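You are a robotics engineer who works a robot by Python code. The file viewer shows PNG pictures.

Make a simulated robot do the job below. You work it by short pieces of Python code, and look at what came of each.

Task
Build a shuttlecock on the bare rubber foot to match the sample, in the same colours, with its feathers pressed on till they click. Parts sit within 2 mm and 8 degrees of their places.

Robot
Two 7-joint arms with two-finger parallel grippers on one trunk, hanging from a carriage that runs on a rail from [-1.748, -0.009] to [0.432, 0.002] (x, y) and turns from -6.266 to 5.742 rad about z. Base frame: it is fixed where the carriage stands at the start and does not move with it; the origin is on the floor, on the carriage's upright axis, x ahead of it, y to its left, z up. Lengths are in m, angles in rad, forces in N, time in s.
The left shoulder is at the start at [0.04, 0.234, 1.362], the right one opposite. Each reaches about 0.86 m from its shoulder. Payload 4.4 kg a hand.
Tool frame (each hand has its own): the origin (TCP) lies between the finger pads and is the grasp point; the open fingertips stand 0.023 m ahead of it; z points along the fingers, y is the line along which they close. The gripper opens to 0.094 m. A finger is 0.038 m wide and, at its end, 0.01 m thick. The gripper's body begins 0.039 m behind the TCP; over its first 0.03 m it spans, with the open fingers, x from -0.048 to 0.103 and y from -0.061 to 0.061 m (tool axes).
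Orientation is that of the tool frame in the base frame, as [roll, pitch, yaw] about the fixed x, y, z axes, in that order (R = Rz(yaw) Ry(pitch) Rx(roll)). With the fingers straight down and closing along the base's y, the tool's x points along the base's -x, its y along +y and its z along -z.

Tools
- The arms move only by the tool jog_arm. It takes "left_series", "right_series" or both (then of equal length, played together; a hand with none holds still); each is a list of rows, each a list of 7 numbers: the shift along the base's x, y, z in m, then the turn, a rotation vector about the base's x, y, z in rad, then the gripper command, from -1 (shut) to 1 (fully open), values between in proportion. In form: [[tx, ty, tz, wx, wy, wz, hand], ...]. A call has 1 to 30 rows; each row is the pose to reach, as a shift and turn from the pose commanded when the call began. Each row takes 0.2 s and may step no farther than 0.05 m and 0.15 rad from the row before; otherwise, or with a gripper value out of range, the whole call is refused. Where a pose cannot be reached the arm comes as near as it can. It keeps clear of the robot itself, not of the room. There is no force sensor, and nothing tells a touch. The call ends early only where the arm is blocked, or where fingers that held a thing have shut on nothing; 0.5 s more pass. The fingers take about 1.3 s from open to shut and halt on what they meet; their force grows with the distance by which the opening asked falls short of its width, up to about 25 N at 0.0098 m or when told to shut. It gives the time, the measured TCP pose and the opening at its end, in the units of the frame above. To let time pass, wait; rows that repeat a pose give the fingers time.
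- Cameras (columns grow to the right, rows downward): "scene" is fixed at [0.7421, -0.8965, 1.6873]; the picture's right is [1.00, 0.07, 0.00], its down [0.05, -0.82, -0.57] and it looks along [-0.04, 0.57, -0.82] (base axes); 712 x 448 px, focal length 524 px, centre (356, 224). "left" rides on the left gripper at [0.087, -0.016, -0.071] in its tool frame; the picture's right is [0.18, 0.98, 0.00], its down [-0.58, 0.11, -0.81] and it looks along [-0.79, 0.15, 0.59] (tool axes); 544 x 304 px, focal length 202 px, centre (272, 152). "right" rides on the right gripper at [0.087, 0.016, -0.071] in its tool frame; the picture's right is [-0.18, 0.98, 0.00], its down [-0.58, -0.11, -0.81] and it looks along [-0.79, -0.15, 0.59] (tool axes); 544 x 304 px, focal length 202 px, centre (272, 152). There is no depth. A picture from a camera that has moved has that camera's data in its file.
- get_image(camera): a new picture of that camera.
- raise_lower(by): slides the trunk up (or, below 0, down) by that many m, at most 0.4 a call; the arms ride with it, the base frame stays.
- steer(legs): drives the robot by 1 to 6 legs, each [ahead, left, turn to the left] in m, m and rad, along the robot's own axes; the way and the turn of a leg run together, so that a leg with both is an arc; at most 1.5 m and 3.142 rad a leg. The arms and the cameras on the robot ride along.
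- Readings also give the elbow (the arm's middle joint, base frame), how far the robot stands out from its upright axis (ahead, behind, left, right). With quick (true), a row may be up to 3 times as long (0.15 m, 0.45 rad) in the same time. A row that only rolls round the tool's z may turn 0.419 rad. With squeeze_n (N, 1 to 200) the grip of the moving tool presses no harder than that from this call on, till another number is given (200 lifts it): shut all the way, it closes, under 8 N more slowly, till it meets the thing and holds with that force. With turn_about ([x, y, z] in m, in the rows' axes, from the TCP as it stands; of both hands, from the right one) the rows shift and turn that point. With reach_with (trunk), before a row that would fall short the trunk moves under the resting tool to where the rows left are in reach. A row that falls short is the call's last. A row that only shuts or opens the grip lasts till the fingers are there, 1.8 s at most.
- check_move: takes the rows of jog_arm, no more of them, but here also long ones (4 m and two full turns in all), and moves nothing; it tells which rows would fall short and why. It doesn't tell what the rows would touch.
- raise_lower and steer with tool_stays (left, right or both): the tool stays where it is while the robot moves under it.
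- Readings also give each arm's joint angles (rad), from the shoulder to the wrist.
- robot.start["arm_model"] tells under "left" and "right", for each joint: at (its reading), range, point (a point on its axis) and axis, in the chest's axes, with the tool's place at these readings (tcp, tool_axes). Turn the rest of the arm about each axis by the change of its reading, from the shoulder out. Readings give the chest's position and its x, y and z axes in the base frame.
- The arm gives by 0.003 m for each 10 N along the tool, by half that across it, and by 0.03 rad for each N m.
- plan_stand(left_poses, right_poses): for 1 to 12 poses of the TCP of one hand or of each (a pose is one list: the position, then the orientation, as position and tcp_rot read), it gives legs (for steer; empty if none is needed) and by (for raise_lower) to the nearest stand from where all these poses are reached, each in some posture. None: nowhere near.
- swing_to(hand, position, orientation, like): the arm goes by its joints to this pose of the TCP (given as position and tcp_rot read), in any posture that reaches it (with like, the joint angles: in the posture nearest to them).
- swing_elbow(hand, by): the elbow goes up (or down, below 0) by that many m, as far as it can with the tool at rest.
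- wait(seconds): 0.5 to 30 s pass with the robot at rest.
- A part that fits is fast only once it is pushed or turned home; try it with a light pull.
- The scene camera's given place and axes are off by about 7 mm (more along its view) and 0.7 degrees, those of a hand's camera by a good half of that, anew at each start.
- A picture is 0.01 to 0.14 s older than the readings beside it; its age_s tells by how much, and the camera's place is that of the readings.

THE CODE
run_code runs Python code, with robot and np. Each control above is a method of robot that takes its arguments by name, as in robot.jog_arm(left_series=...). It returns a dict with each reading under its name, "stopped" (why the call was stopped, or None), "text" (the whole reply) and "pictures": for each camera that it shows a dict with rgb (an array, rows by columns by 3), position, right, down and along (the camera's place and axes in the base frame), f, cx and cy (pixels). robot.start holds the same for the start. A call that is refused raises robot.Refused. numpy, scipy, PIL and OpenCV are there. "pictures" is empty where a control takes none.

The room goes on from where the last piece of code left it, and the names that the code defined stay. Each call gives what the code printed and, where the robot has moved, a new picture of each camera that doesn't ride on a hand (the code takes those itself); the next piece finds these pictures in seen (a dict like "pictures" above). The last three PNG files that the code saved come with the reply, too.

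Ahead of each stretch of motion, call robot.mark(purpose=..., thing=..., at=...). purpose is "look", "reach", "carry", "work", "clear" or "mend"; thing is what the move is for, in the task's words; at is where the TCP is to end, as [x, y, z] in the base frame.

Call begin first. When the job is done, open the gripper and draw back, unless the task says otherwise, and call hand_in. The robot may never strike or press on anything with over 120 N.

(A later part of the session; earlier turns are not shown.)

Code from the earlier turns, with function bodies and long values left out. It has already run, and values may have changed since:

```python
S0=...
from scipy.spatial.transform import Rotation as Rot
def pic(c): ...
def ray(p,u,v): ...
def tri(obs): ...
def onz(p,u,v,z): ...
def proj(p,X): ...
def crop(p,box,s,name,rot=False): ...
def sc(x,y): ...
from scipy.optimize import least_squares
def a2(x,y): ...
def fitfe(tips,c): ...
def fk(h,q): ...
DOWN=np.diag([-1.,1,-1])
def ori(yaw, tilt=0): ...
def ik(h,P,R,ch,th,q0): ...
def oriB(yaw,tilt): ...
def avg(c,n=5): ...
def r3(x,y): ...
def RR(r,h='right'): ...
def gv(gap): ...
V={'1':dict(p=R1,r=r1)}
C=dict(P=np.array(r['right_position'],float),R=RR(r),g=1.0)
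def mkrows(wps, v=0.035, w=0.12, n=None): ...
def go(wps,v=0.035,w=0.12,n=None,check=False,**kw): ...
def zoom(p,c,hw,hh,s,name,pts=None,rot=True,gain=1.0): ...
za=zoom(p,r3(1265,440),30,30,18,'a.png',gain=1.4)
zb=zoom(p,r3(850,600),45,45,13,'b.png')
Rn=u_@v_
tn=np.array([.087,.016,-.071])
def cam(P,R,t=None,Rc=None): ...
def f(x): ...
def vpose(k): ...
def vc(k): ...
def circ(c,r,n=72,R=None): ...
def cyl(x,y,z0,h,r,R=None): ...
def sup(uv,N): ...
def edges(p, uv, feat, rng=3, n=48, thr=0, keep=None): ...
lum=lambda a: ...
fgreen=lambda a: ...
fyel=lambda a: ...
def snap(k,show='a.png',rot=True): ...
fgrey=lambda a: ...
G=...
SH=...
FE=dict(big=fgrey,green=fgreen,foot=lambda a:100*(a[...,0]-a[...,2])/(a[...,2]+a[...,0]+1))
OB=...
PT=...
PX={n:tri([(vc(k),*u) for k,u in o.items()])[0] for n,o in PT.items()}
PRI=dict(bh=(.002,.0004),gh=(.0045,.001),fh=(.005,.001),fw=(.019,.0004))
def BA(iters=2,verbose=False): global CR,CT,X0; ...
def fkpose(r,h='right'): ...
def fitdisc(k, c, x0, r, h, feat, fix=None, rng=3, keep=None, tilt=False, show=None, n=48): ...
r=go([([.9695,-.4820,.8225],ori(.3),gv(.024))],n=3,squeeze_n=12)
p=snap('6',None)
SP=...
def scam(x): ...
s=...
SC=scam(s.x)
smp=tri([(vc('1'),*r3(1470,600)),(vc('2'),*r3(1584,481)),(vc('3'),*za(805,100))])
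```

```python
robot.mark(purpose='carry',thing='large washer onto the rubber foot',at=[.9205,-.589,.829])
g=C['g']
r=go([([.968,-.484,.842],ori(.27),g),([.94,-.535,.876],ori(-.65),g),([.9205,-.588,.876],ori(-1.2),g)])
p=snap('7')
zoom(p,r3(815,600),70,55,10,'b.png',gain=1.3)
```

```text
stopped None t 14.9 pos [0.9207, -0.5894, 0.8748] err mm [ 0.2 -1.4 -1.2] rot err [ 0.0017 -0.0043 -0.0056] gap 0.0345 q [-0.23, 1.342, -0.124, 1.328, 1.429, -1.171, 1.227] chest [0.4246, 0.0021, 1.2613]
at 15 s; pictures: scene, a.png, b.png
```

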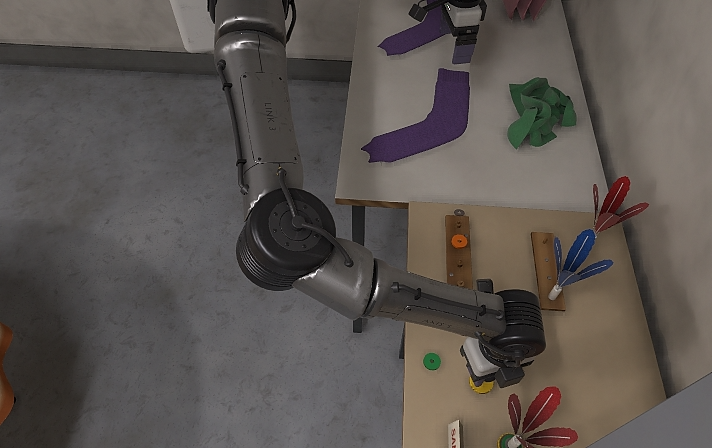

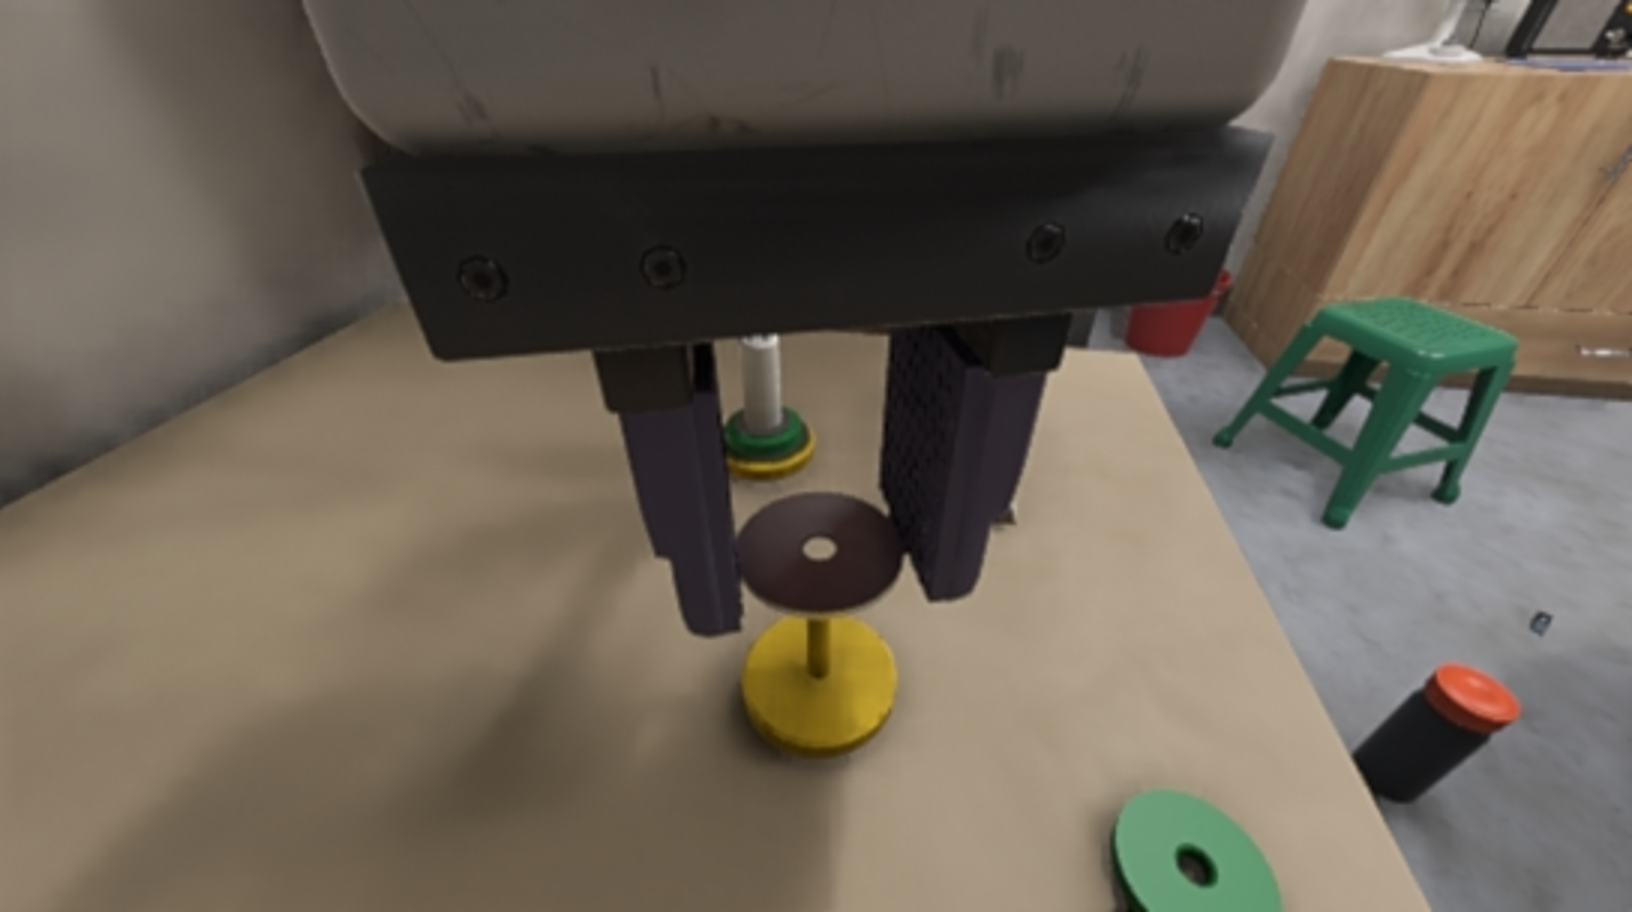

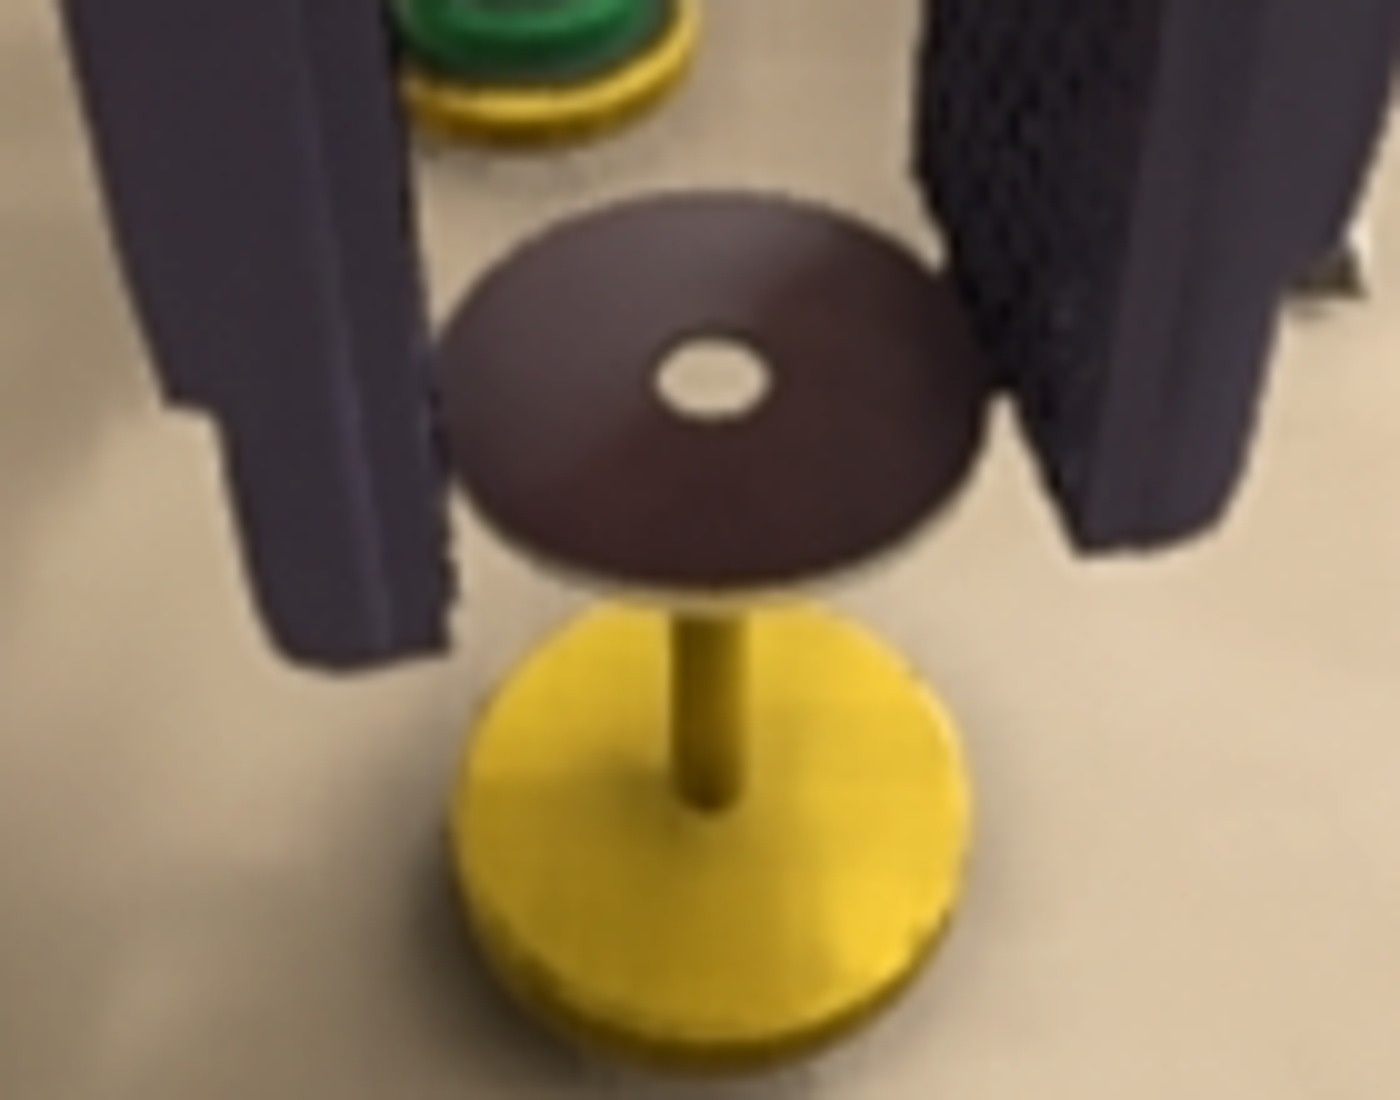

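```python
z7=zoom(V['7']['p'],r3(815,600),70,55,10,'b.png',gain=1.3)
def vpose(k):
    r=V[k]['r'];q=V[k]['p']
    R2=np.c_[q['right'],q['down'],q['along']]@Rn.T
    R=Rot.from_matrix([RR(r),R2]).mean().as_matrix()
    return (np.array(r['right_position'])+q['position']-R@tn+0.6*fkpose(r)[0])/2.6,R
for k in V:V[k]['pose']=vpose(k)
print(V['7']['pose'][0]-V['7']['P'])
G['f2x']=.9205;G['f2y']=-.5894
OB+=[('7','green')]
PT['smp']={'1':r3(1470,600),'2':r3(1584,481),'3':za(805,100),'7':r3(760,338)};PX['smp']=smp[0]
BA(2)
T0=cam([0,0,0],np.eye(3))
def held(k,zt,r,feat=lambda a:-lum(a),x0=(0,0),**kw):
    x,sd,n=fitdisc(k,cam([0,0,0],DOWN),[-x0[0],x0[1],-zt],r,0,feat,'z',**kw);return DOWN.T@x[:3],x[3:],sd,n
hw=held('7',.0214,.0175,keep=lambda q,n:abs(n[0])<.8,tilt=True);print(hw)
hw=held('7',.0214,.0175,keep=lambda q,n:abs(n[0])<.8);print(hw)
for ps in (V['7']['pose'],V['7']['fit']):
    c=cam(*ps)
    ft=fitdisc('7',c,[.9205,-.5894,G['zt']],.0202,.0045,FE['foot'],'z',keep=lambda q,n:n[1]<.75,show='a.png')
    print('foot',ft,'hole',ps[0]+ps[1]@hw[0],'postnear',onz(c,*z7(708,811),G['zt']+.0045),onz(c,*z7(672,782),G['zt']+.0045),onz(c,*z7(745,782),G['zt']+.0045))
print(onz(cam([0,0,0],DOWN),*z7(713,379),-.0214))
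```

```text
[-0.     -0.0013 -0.0006]
rms 0.5397832477857771 cam [ 0.0027  0.0017  0.0029 -0.0001  0.0004  0.002 ] [0.0004 0.0003 0.0004 0.0015 0.0022 0.0019]
{'zt': (0.7995, 0.0004), 'bx': (0.9683, 0.0006), 'by': (-0.4828, 0.0003), 'br': (0.0175, 0.0001), 'bh': (0.0017, 0.0004), 'gx': (0.8381, 0.0004), 'gy': (-0.5611, 0.0004), 'gr': (0.0153, 0.0002), 'gh': (0.0038, 0.0005), 'fx': (0.8992, 0.0005), 'fy': (-0.5102, 0.0004), 'fr': (0.0201, 0.0003), 'fh': (0.0043, 0.0006), 'f2x': (0.9205, 0.05), 'f2y': (-0.5894, 0.05), 'fw': (0.0186, 0.0002)}
{'screw': array([ 0.8747, -0.3872,  0.8052]), 'c1': array([ 0.8681, -0.4362,  0.8013]), 'c2': array([ 0.9138, -0.4362,  0.8047]), 'r2a': array([ 1.0393, -0.2765,  0.8045]), 'post': array([ 0.8974, -0.5093,  0.8306]), 'peg': array([ 1.0601, -0.3002,  0.8209]), 'bighole': array([ 0.9686, -0.4826,  0.801 ]), 'smp': array([ 0.9593, -0.6894,  0.8511])}
['1', '2', '3', '4', '5', '7']
[[ 0.1526 -0.0769  0.0684  0.2516 -0.1898 -0.3626]
 [-0.1503 -0.1313 -0.1429 -0.3444  0.1424 -0.5555]
 [ 0.252  -0.3579  0.6632 -0.115  -0.111   1.0138]
 [ 0.0274  0.0212 -0.1313 -0.035   0.0394 -0.0451]
 [ 0.101  -0.0062 -0.1307  0.0407  0.0217  0.0033]
 [-0.3825  0.551   0.1751  0.0992  0.0732 -0.0779]]
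(array([0.0007, 0.0003, 0.0214]), array([ 0.0179, -0.0221,  0.0251]), 0.52, 34)
(array([0.0008, 0.0002, 0.0214]), array([0.0176, 0.    , 0.    ]), 0.5, 35)
foot (array([ 0.9214, -0.5928,  0.7995,  0.02  ,  0.    ,  0.    ]), 0.57, 35) hole [ 0.9205 -0.5885  0.854 ] postnear [ 0.9211 -0.5907  0.804 ] [ 0.9244 -0.5927  0.804 ] [ 0.9187 -0.5937  0.804 ]
foot (array([ 0.921 , -0.5923,  0.7995,  0.02  ,  0.    ,  0.    ]), 0.55, 35) hole [ 0.9201 -0.5879  0.8542] postnear [ 0.9208 -0.5902  0.804 ] [ 0.924  -0.5923  0.804 ] [ 0.9183 -0.5933  0.804 ]
[-0.0016  0.0002 -0.0214]
at 15 s; pictures: b.png, a.png
```

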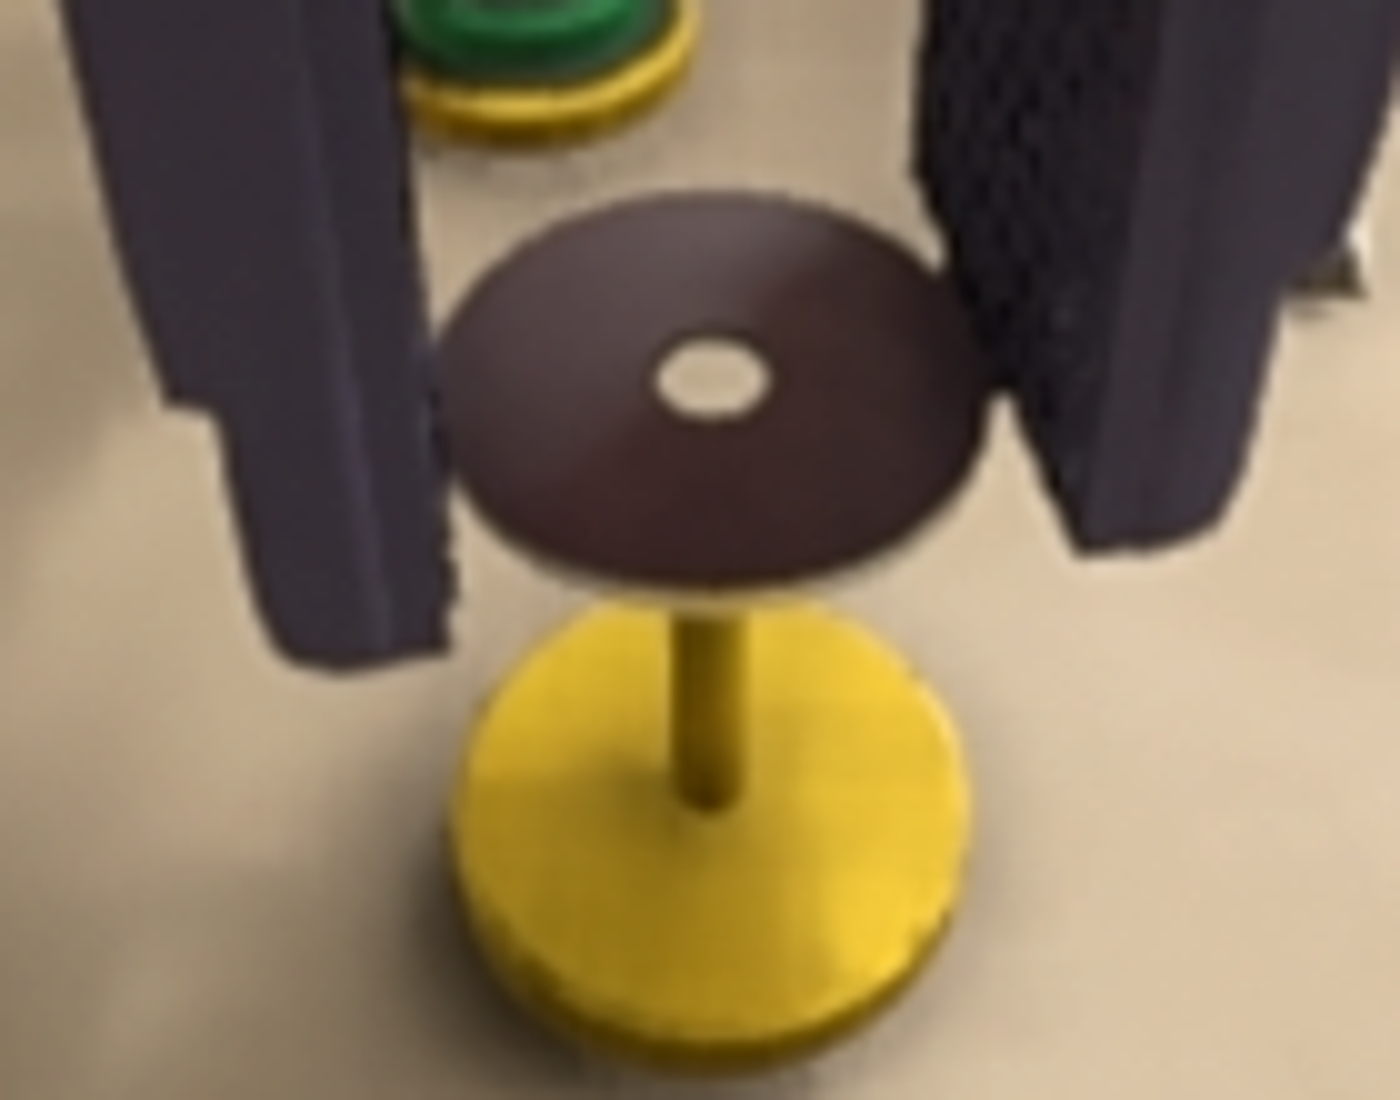

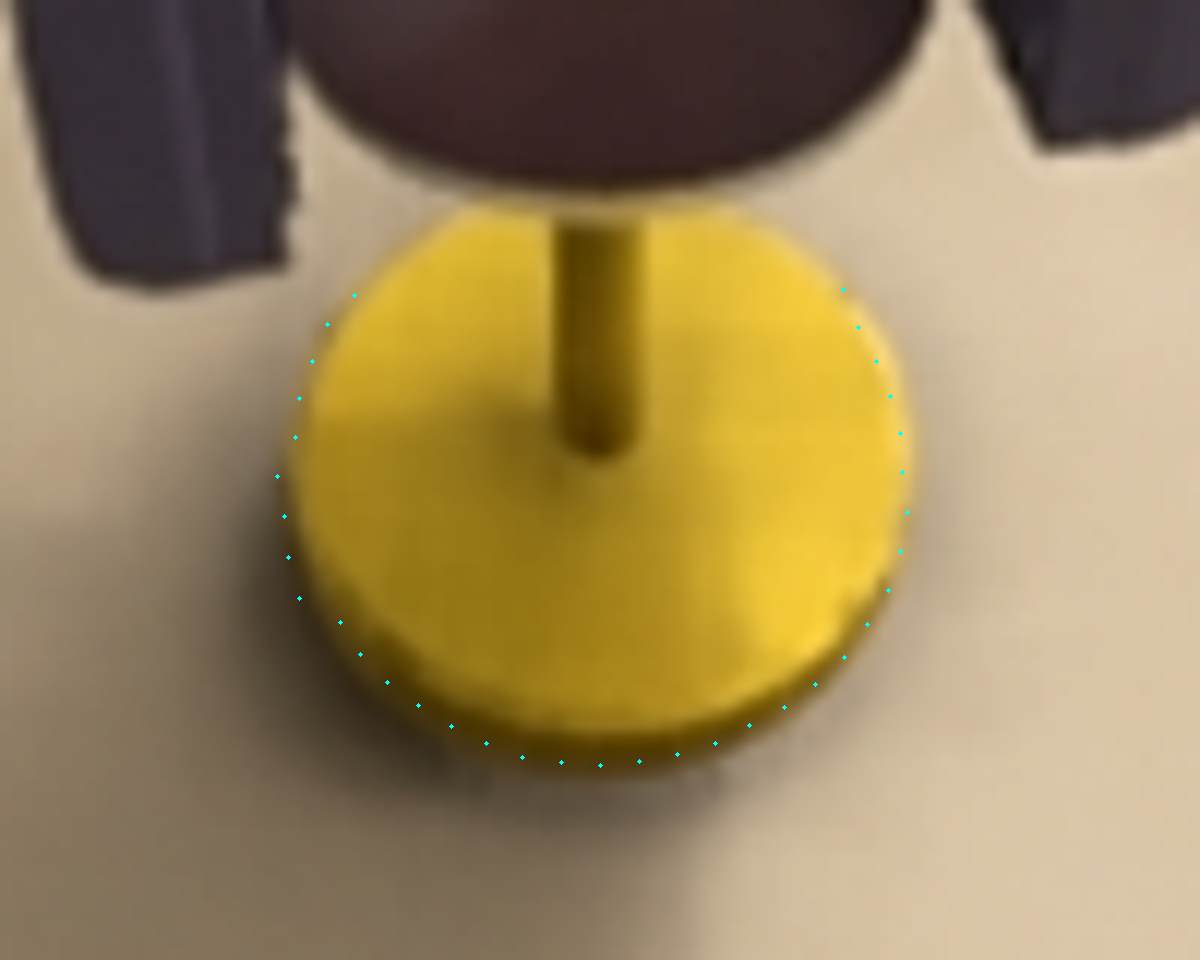

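```python
def zat(c,uv,xy):
    o,d=ray(c,*uv);t=((np.array(xy)-o[:2])@d[:2])/(d[:2]@d[:2]);return o+t*d
print('tip top',zat(vc('3'),zb(820,530),(.8985,-.510)),'shoulder',zat(vc('3'),zb(815,575),(.8985,-.510)),'base',zat(vc('3'),zb(792,812),(.8956,-.5088)))
d=np.array([.9208-.9201,-.5914+.5879,0])
P=C['P']+d;P[2]=.8575
r=go([(P,ori(-1.2),C['g'])],n=4)
p=snap('8',None);print(V['8']['pose'][0],V['8']['pose'][0]-C['P'])
z8=zoom(p,r3(815,580),50,45,13,'b.png',gain=1.3)
```

```text
tip top [ 0.8987 -0.5096  0.832 ] shoulder [ 0.8986 -0.5097  0.8276] base [ 0.8955 -0.509   0.8065]
stopped None t 16.0 pos [0.9211, -0.5917, 0.8566] err mm [-0.1 -0.2 -0.9] rot err [ 0.0017 -0.0043 -0.0046] gap 0.0345 q [-0.164, 1.288, -0.162, 1.274, 1.386, -1.176, 1.192] chest [0.4246, 0.0022, 1.2613]
[ 0.9206 -0.5923  0.8567] [-0.0006 -0.0008 -0.0008]
at 16 s; pictures: scene, b.png
```

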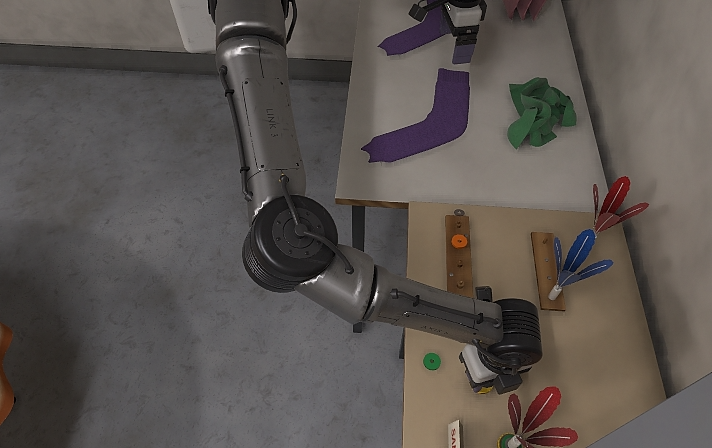

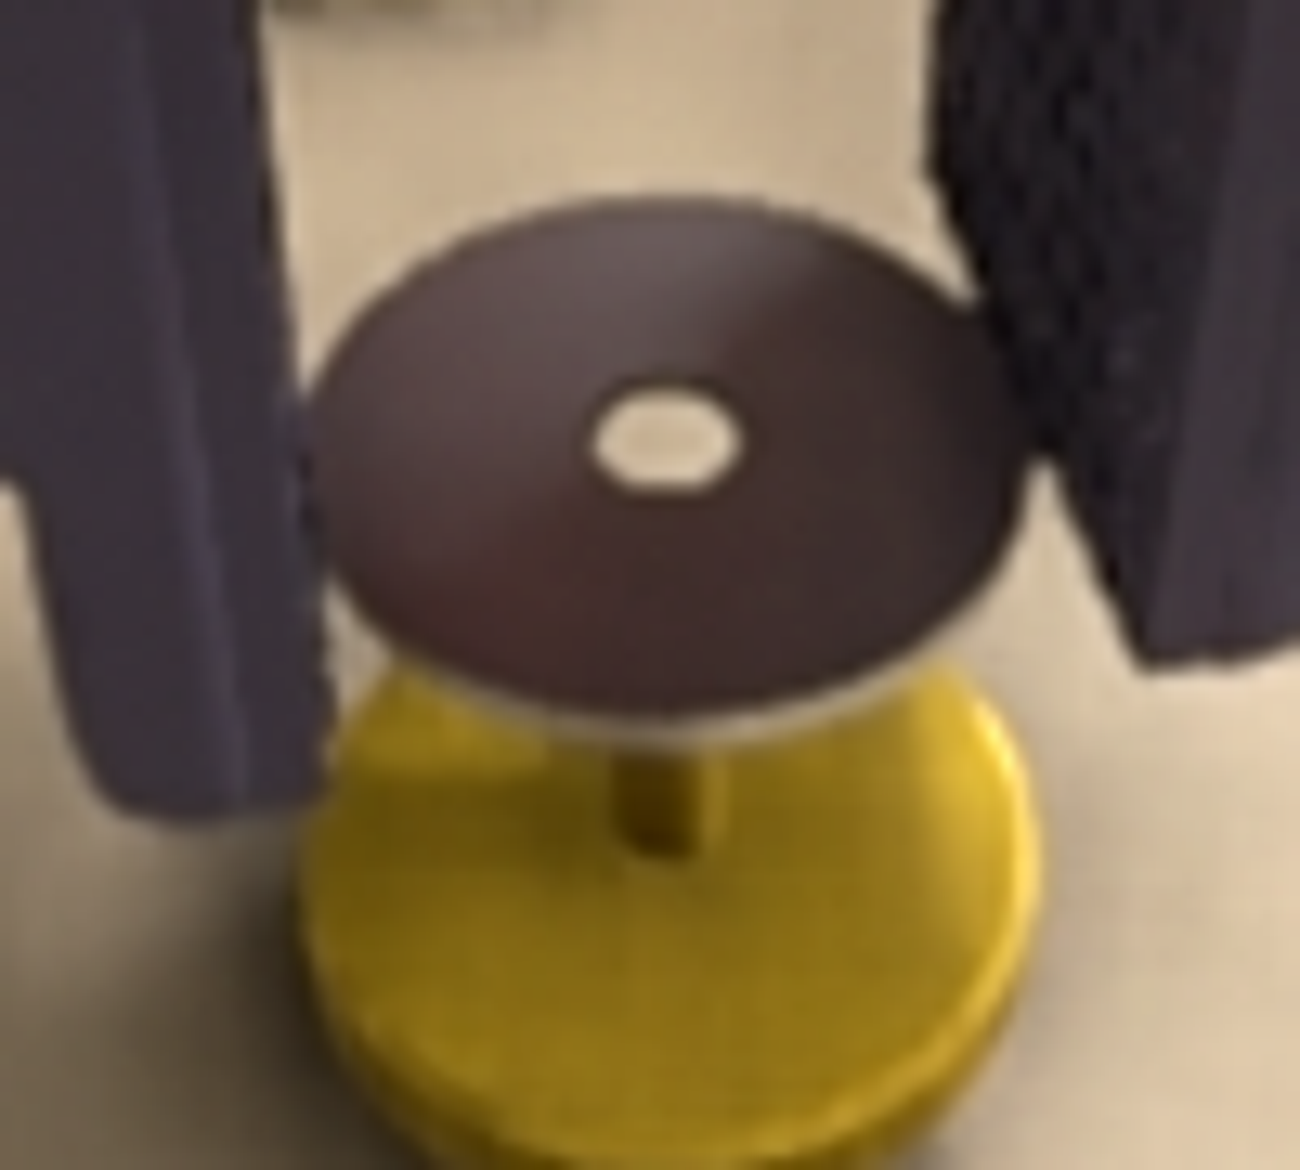

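```python
for k,u in(('7',z7(708,811)),('8',z8(662,860))):
    ps=V[k]['pose'];c=cam(*ps)
    ft=fitdisc(k,c,[.921,-.592,.8005],.0202,.0045,FE['foot'],'z',keep=lambda q,n:n[1]<.6)
    print('foot',ft,'hole',ps[0]+ps[1]@hw[0],'post',onz(c,*u,.806)+.003*np.array([.2,-.98,0]))
off=ft[0][:2]-(ps[0]+ps[1]@hw[0])[:2];print(off)
if np.linalg.norm(off)<.0015:
    P=C['P']+np.r_[off*.6,-.005]
    r=go([(P,ori(-1.2),C['g'])],n=3)
    p=snap('9',None);print(V['9']['pose'][0],V['9']['pose'][0]-C['P'])
    z9=zoom(p,r3(815,580),50,45,13,'b.png',gain=1.3)
```

```text
foot (array([ 0.9213, -0.5921,  0.8005,  0.0198,  0.    ,  0.    ]), 0.56, 33) hole [ 0.9205 -0.5885  0.854 ] post [ 0.9215 -0.5923  0.806 ]
foot (array([ 0.9204, -0.5907,  0.8005,  0.0193,  0.    ,  0.    ]), 0.79, 32) hole [ 0.9206 -0.5915  0.8353] post [ 0.9208 -0.5915  0.806 ]
[-0.0002  0.0008]
stopped None t 16.8 pos [0.9201, -0.5926, 0.8544] err mm [-0.9693 -1.5766  1.9   ] rot err [ 0.0017 -0.0043 -0.0046] gap 0.0345 q [-0.152, 1.278, -0.169, 1.267, 1.377, -1.178, 1.19] chest [0.4247, 0.0017, 1.2614]
[ 0.9205 -0.5925  0.8541] [-0.0005 -0.0015  0.0016]
at 17 s; pictures: scene, b.png
```

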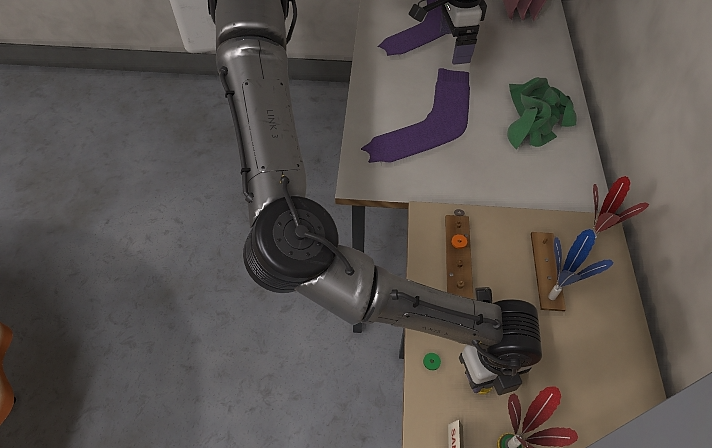

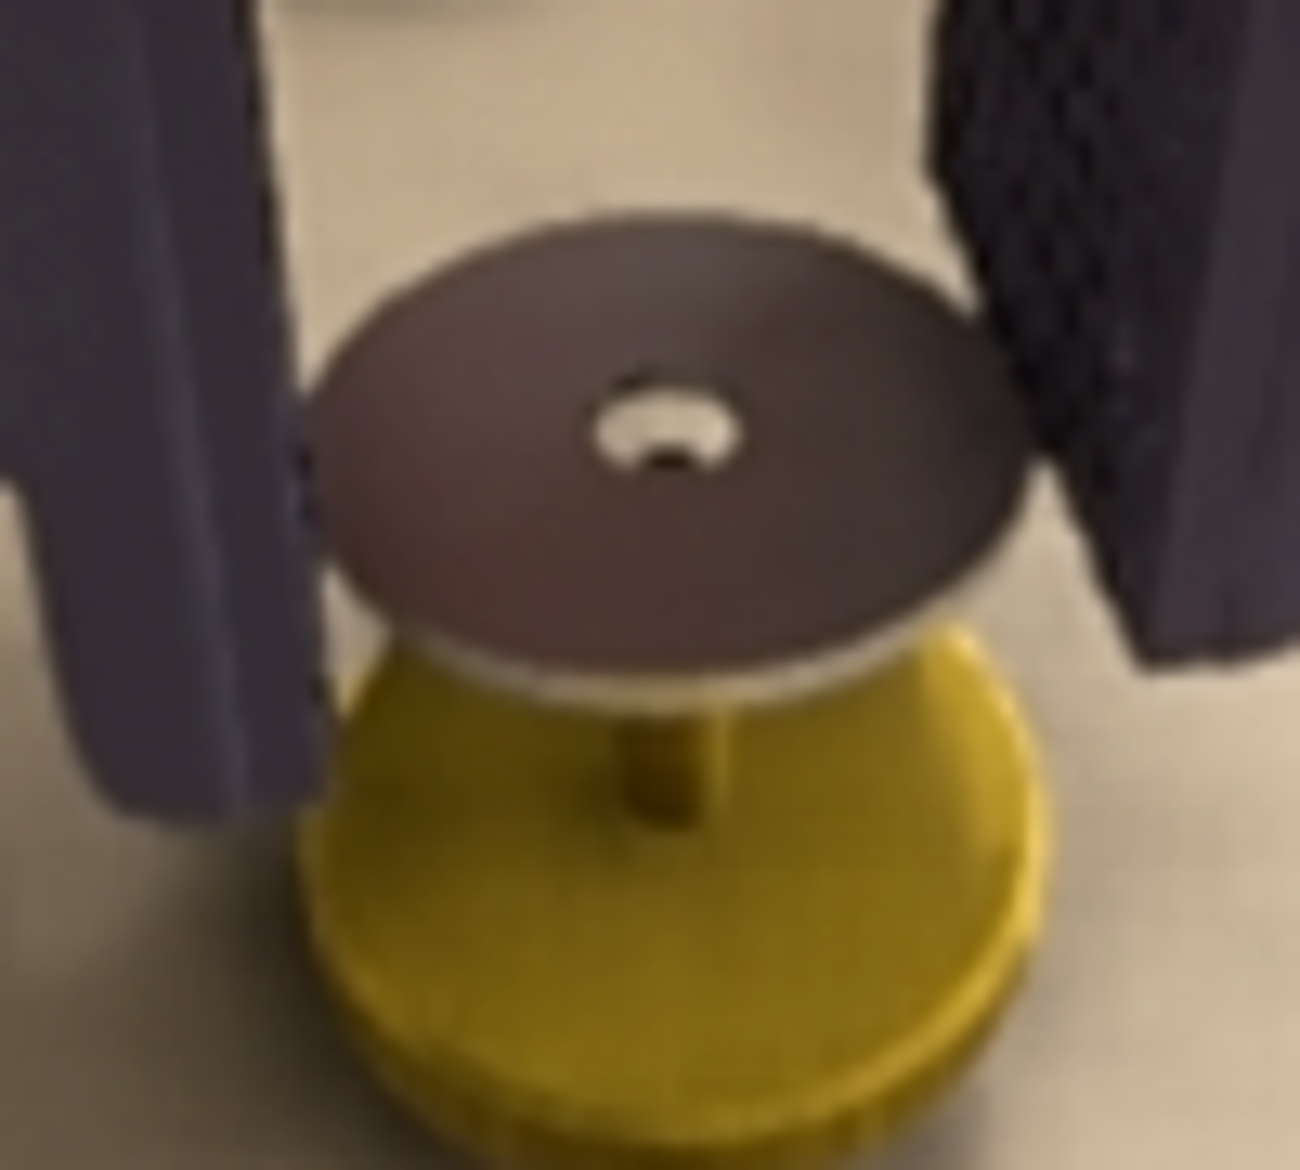

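```python
for k in '89':
    print(held(k,.0214,.0175,keep=lambda q,n:abs(n[0])<.72,tilt=True))
    ps=V[k]['pose'];c=cam(*ps)
    print(onz(c,*(z8(662,860) if k=='8' else z9(668,830)),.806))
    print(fitdisc(k,c,[.921,-.592,.8005],.0202,.0045,lambda a:a[...,0]+a[...,1]-2*a[...,2],'zr',keep=lambda q,n:n[1]<.3))
z9b=zoom(V['9']['p'],z9(668,435),12,10,50,'a.png',gain=2)
z3b=zoom(V['3']['p'],zb(810,660),14,16,35,'b.png',gain=1.3)
crop(V['9']['p'],(0,0,544,304),3,'c.png',True)
```

```text
(array([0.0007, 0.0002, 0.0214]), array([ 0.0176, -0.0119,  0.0096]), 0.17, 32)
[ 0.9202 -0.5886  0.806 ]
(array([ 0.9204, -0.5914,  0.8005,  0.0202,  0.    ,  0.    ]), 0.44, 29)
(array([0.0001, 0.0001, 0.0214]), array([ 0.0176, -0.0042,  0.1058]), 0.3, 34)
[ 0.9199 -0.5888  0.806 ]
(array([ 0.9201, -0.5916,  0.8005,  0.0202,  0.    ,  0.    ]), 0.56, 29)
at 17 s; pictures: a.png, b.png, c.png
```

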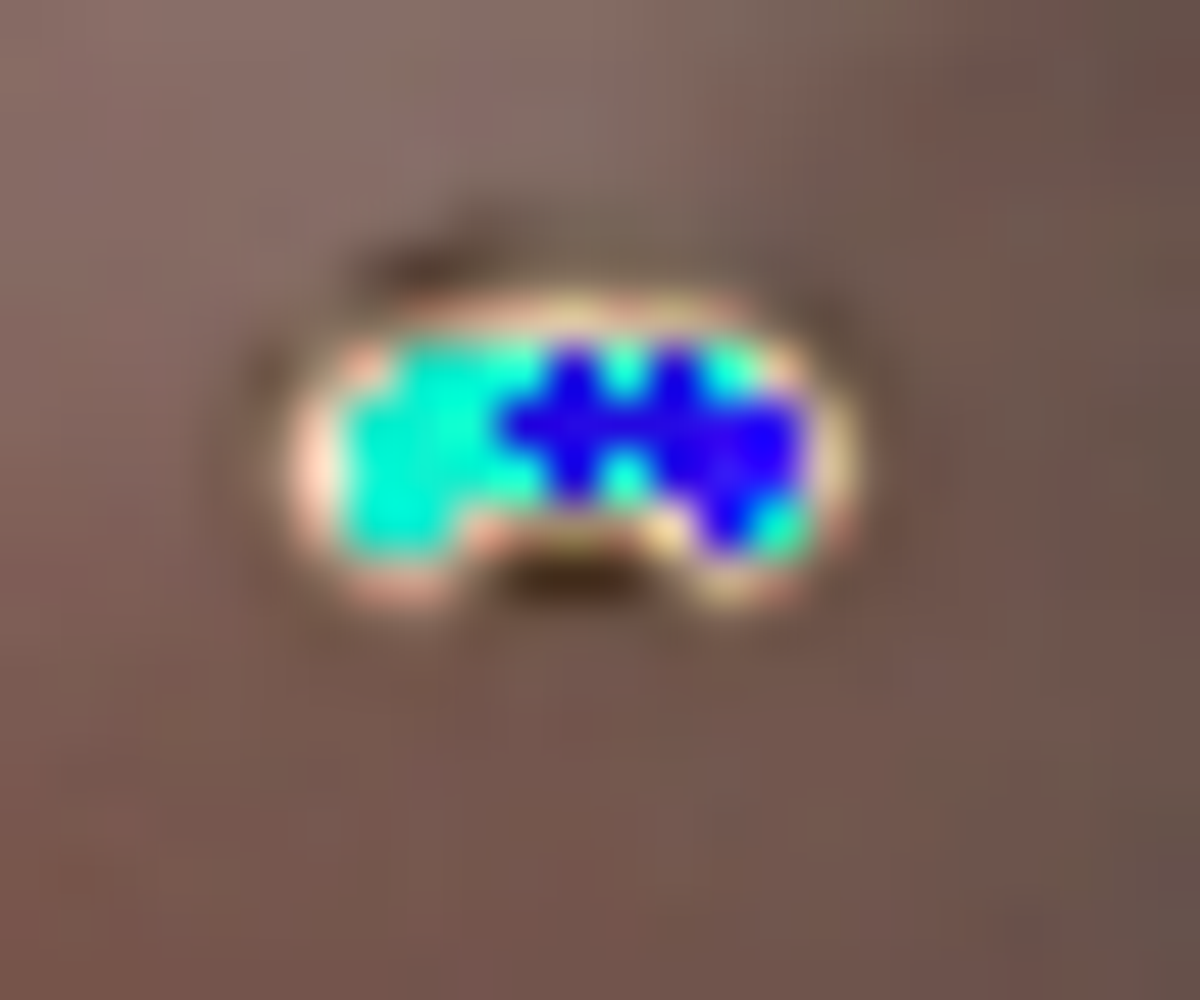

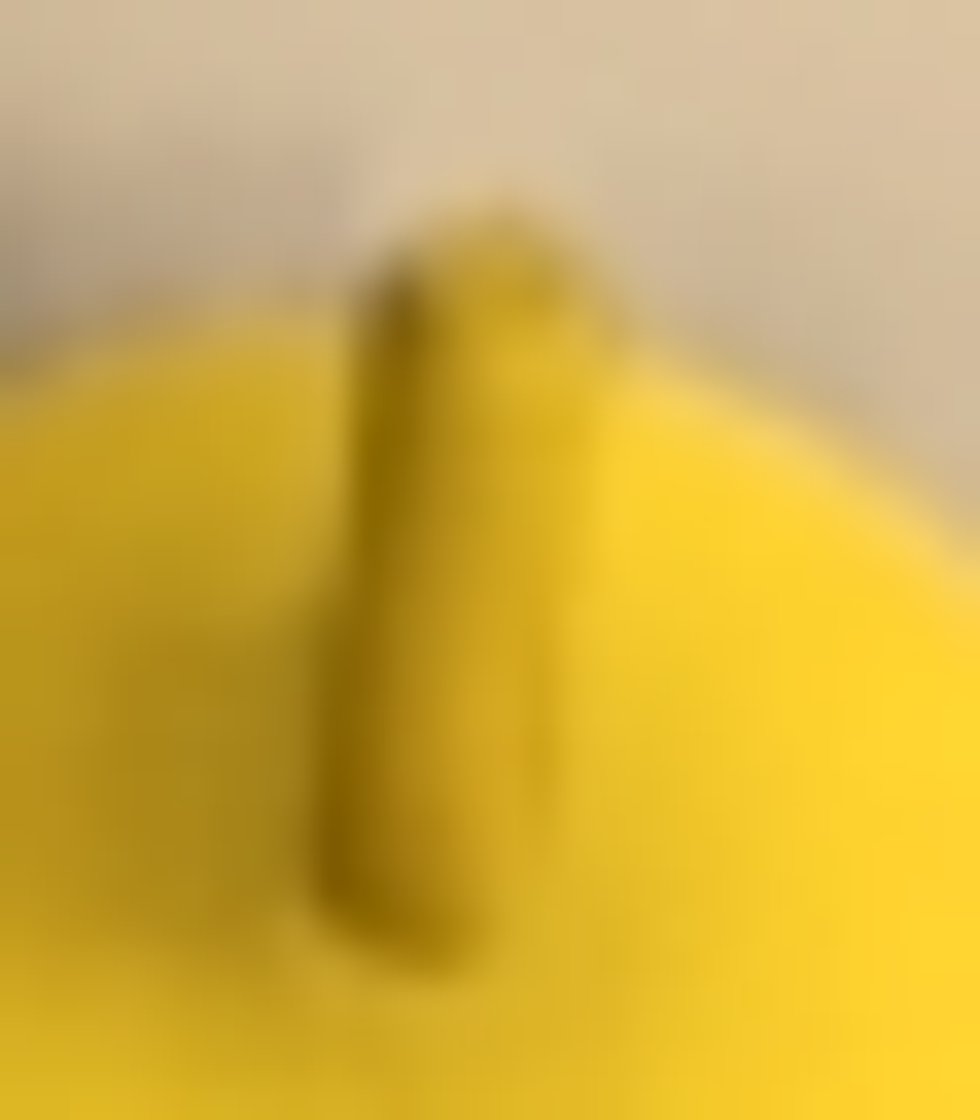

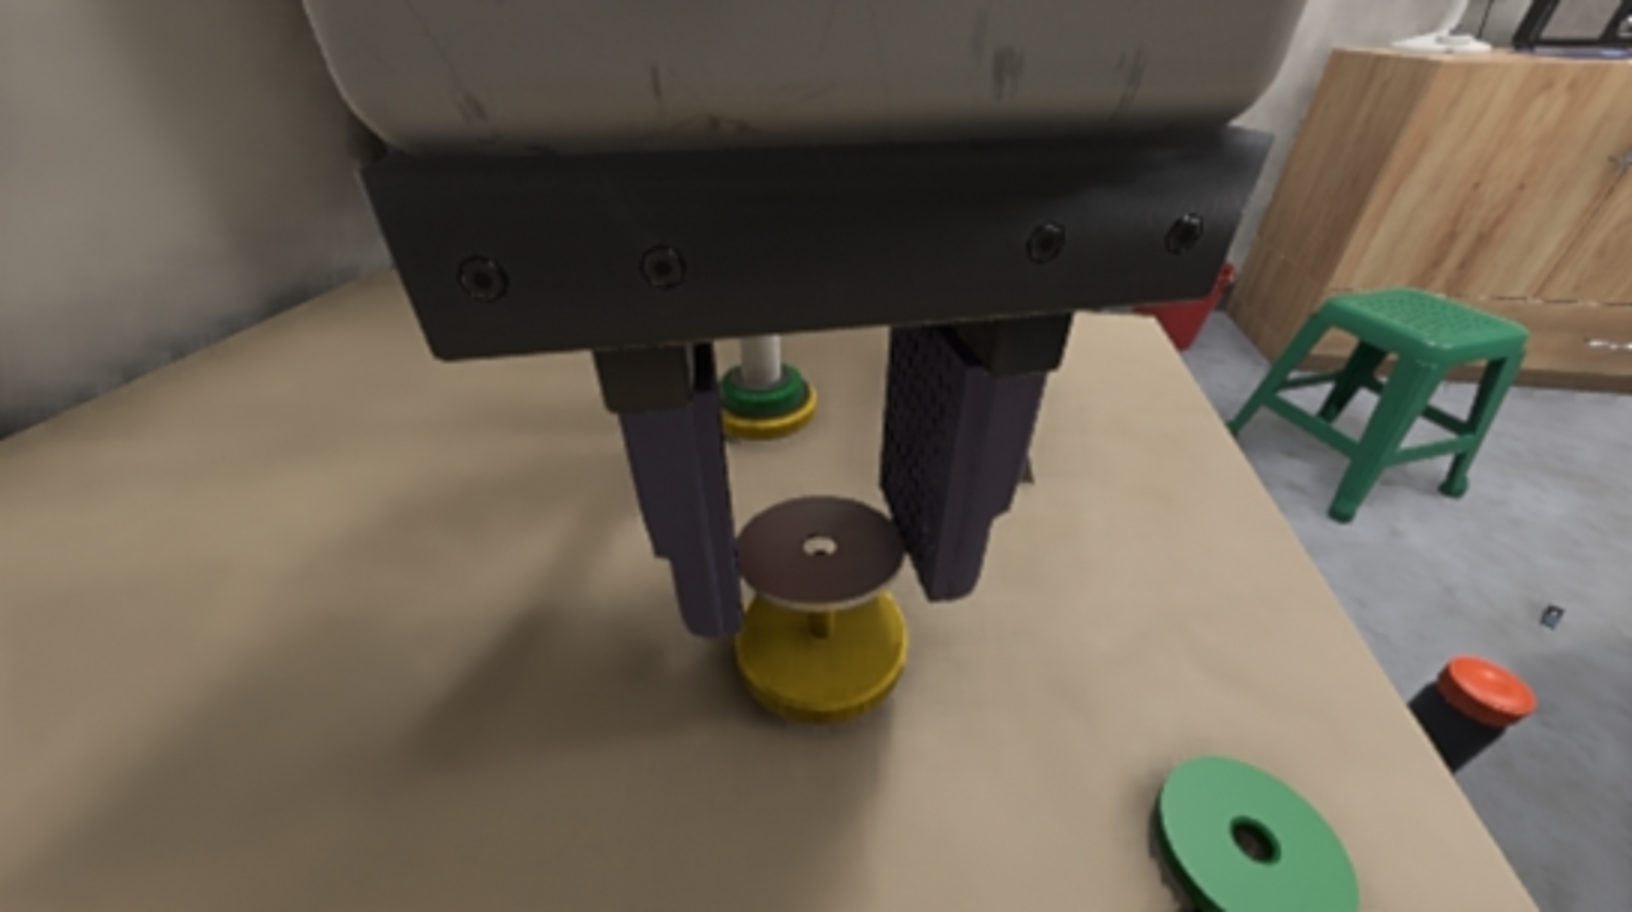

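```python
P0=C['P'].copy();dv=np.array([-.25,.97,0])*.0016
robot.mark(purpose='mend',thing='large washer onto the rubber foot',at=(P0+dv+[0,0,-.001]).tolist())
g=C['g']
r=go([(P0+dv*.2+[0,0,.0028],C['R'],g),(P0+dv+[0,0,.0028],C['R'],g),(P0+dv+[0,0,-.001],C['R'],g)],n=5)
p=snap('10',None);print(V['10']['pose'][0],V['10']['pose'][0]-C['P'])
z10=zoom(p,r3(815,580),50,45,13,'b.png',gain=1.3)
```

```text
stopped None t 18.3 pos [0.9208, -0.5906, 0.8524] err mm [ 0.1307 -1.1286  0.9   ] rot err [ 0.0017 -0.0043 -0.0046] gap 0.0345 q [-0.154, 1.276, -0.171, 1.271, 1.374, -1.175, 1.196] chest [0.4247, 0.0021, 1.2613]
[ 0.9203 -0.5901  0.8516] [-0.0004 -0.0007  0.0001]
at 18 s; pictures: scene, b.png
```

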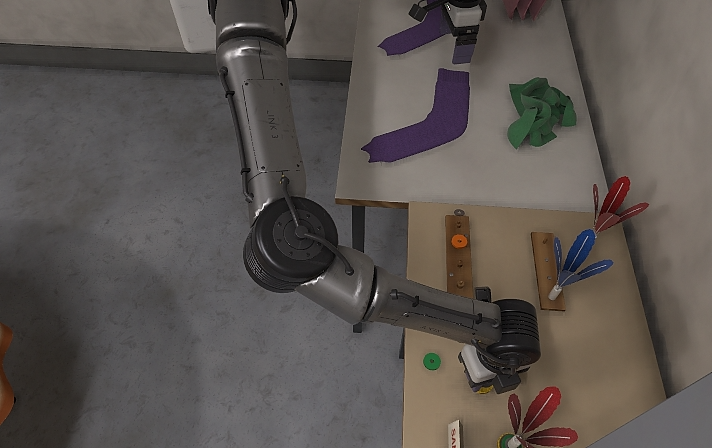

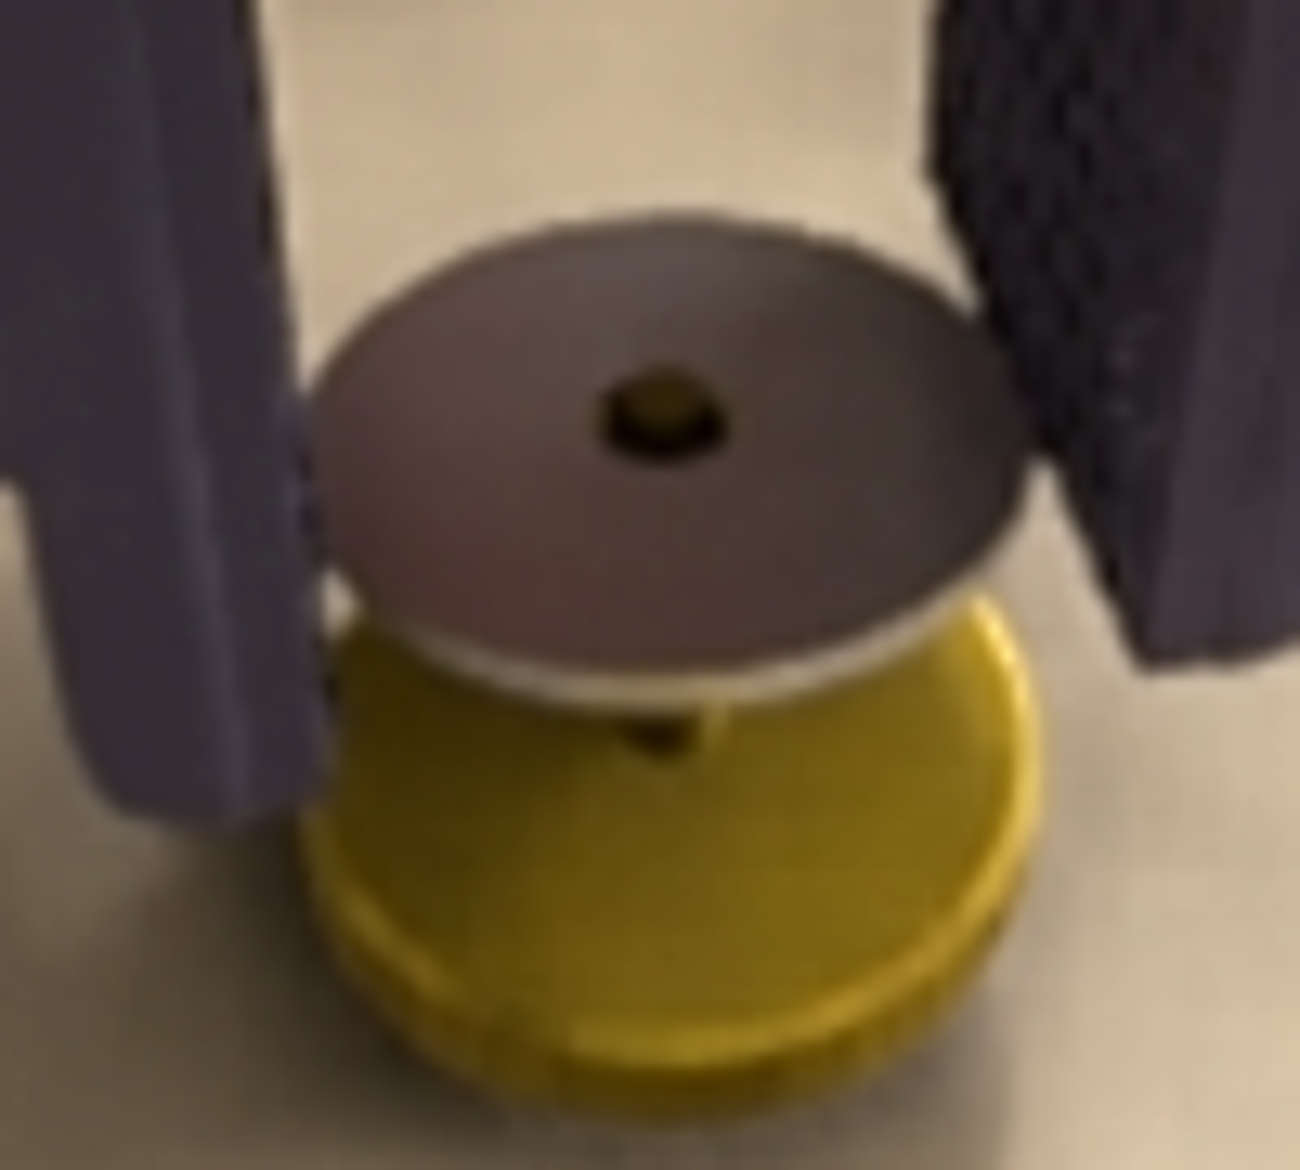

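```python
P=C['P'].copy();P[2]=.8305;P[1]-=.0002
robot.mark(purpose='carry',thing='large washer onto the rubber foot',at=P.tolist())
r=go([(P,C['R'],C['g'])],n=5)
p=snap('11',None);print(V['11']['pose'][0],V['11']['pose'][0]-C['P'])
z11=zoom(p,r3(815,520),50,45,13,'b.png',gain=1.3)
```

```text
stopped None t 19.6 pos [0.9193, -0.5886, 0.8316] err mm [-1.3693  1.0714  1.1   ] rot err [ 0.0017 -0.0043 -0.0046] gap 0.0346 q [-0.105, 1.225, -0.202, 1.223, 1.335, -1.169, 1.171] chest [0.4246, 0.0021, 1.2614]
[ 0.9195 -0.5895  0.8308] [-0.0012  0.0002  0.0003]
at 20 s; pictures: scene, b.png
```

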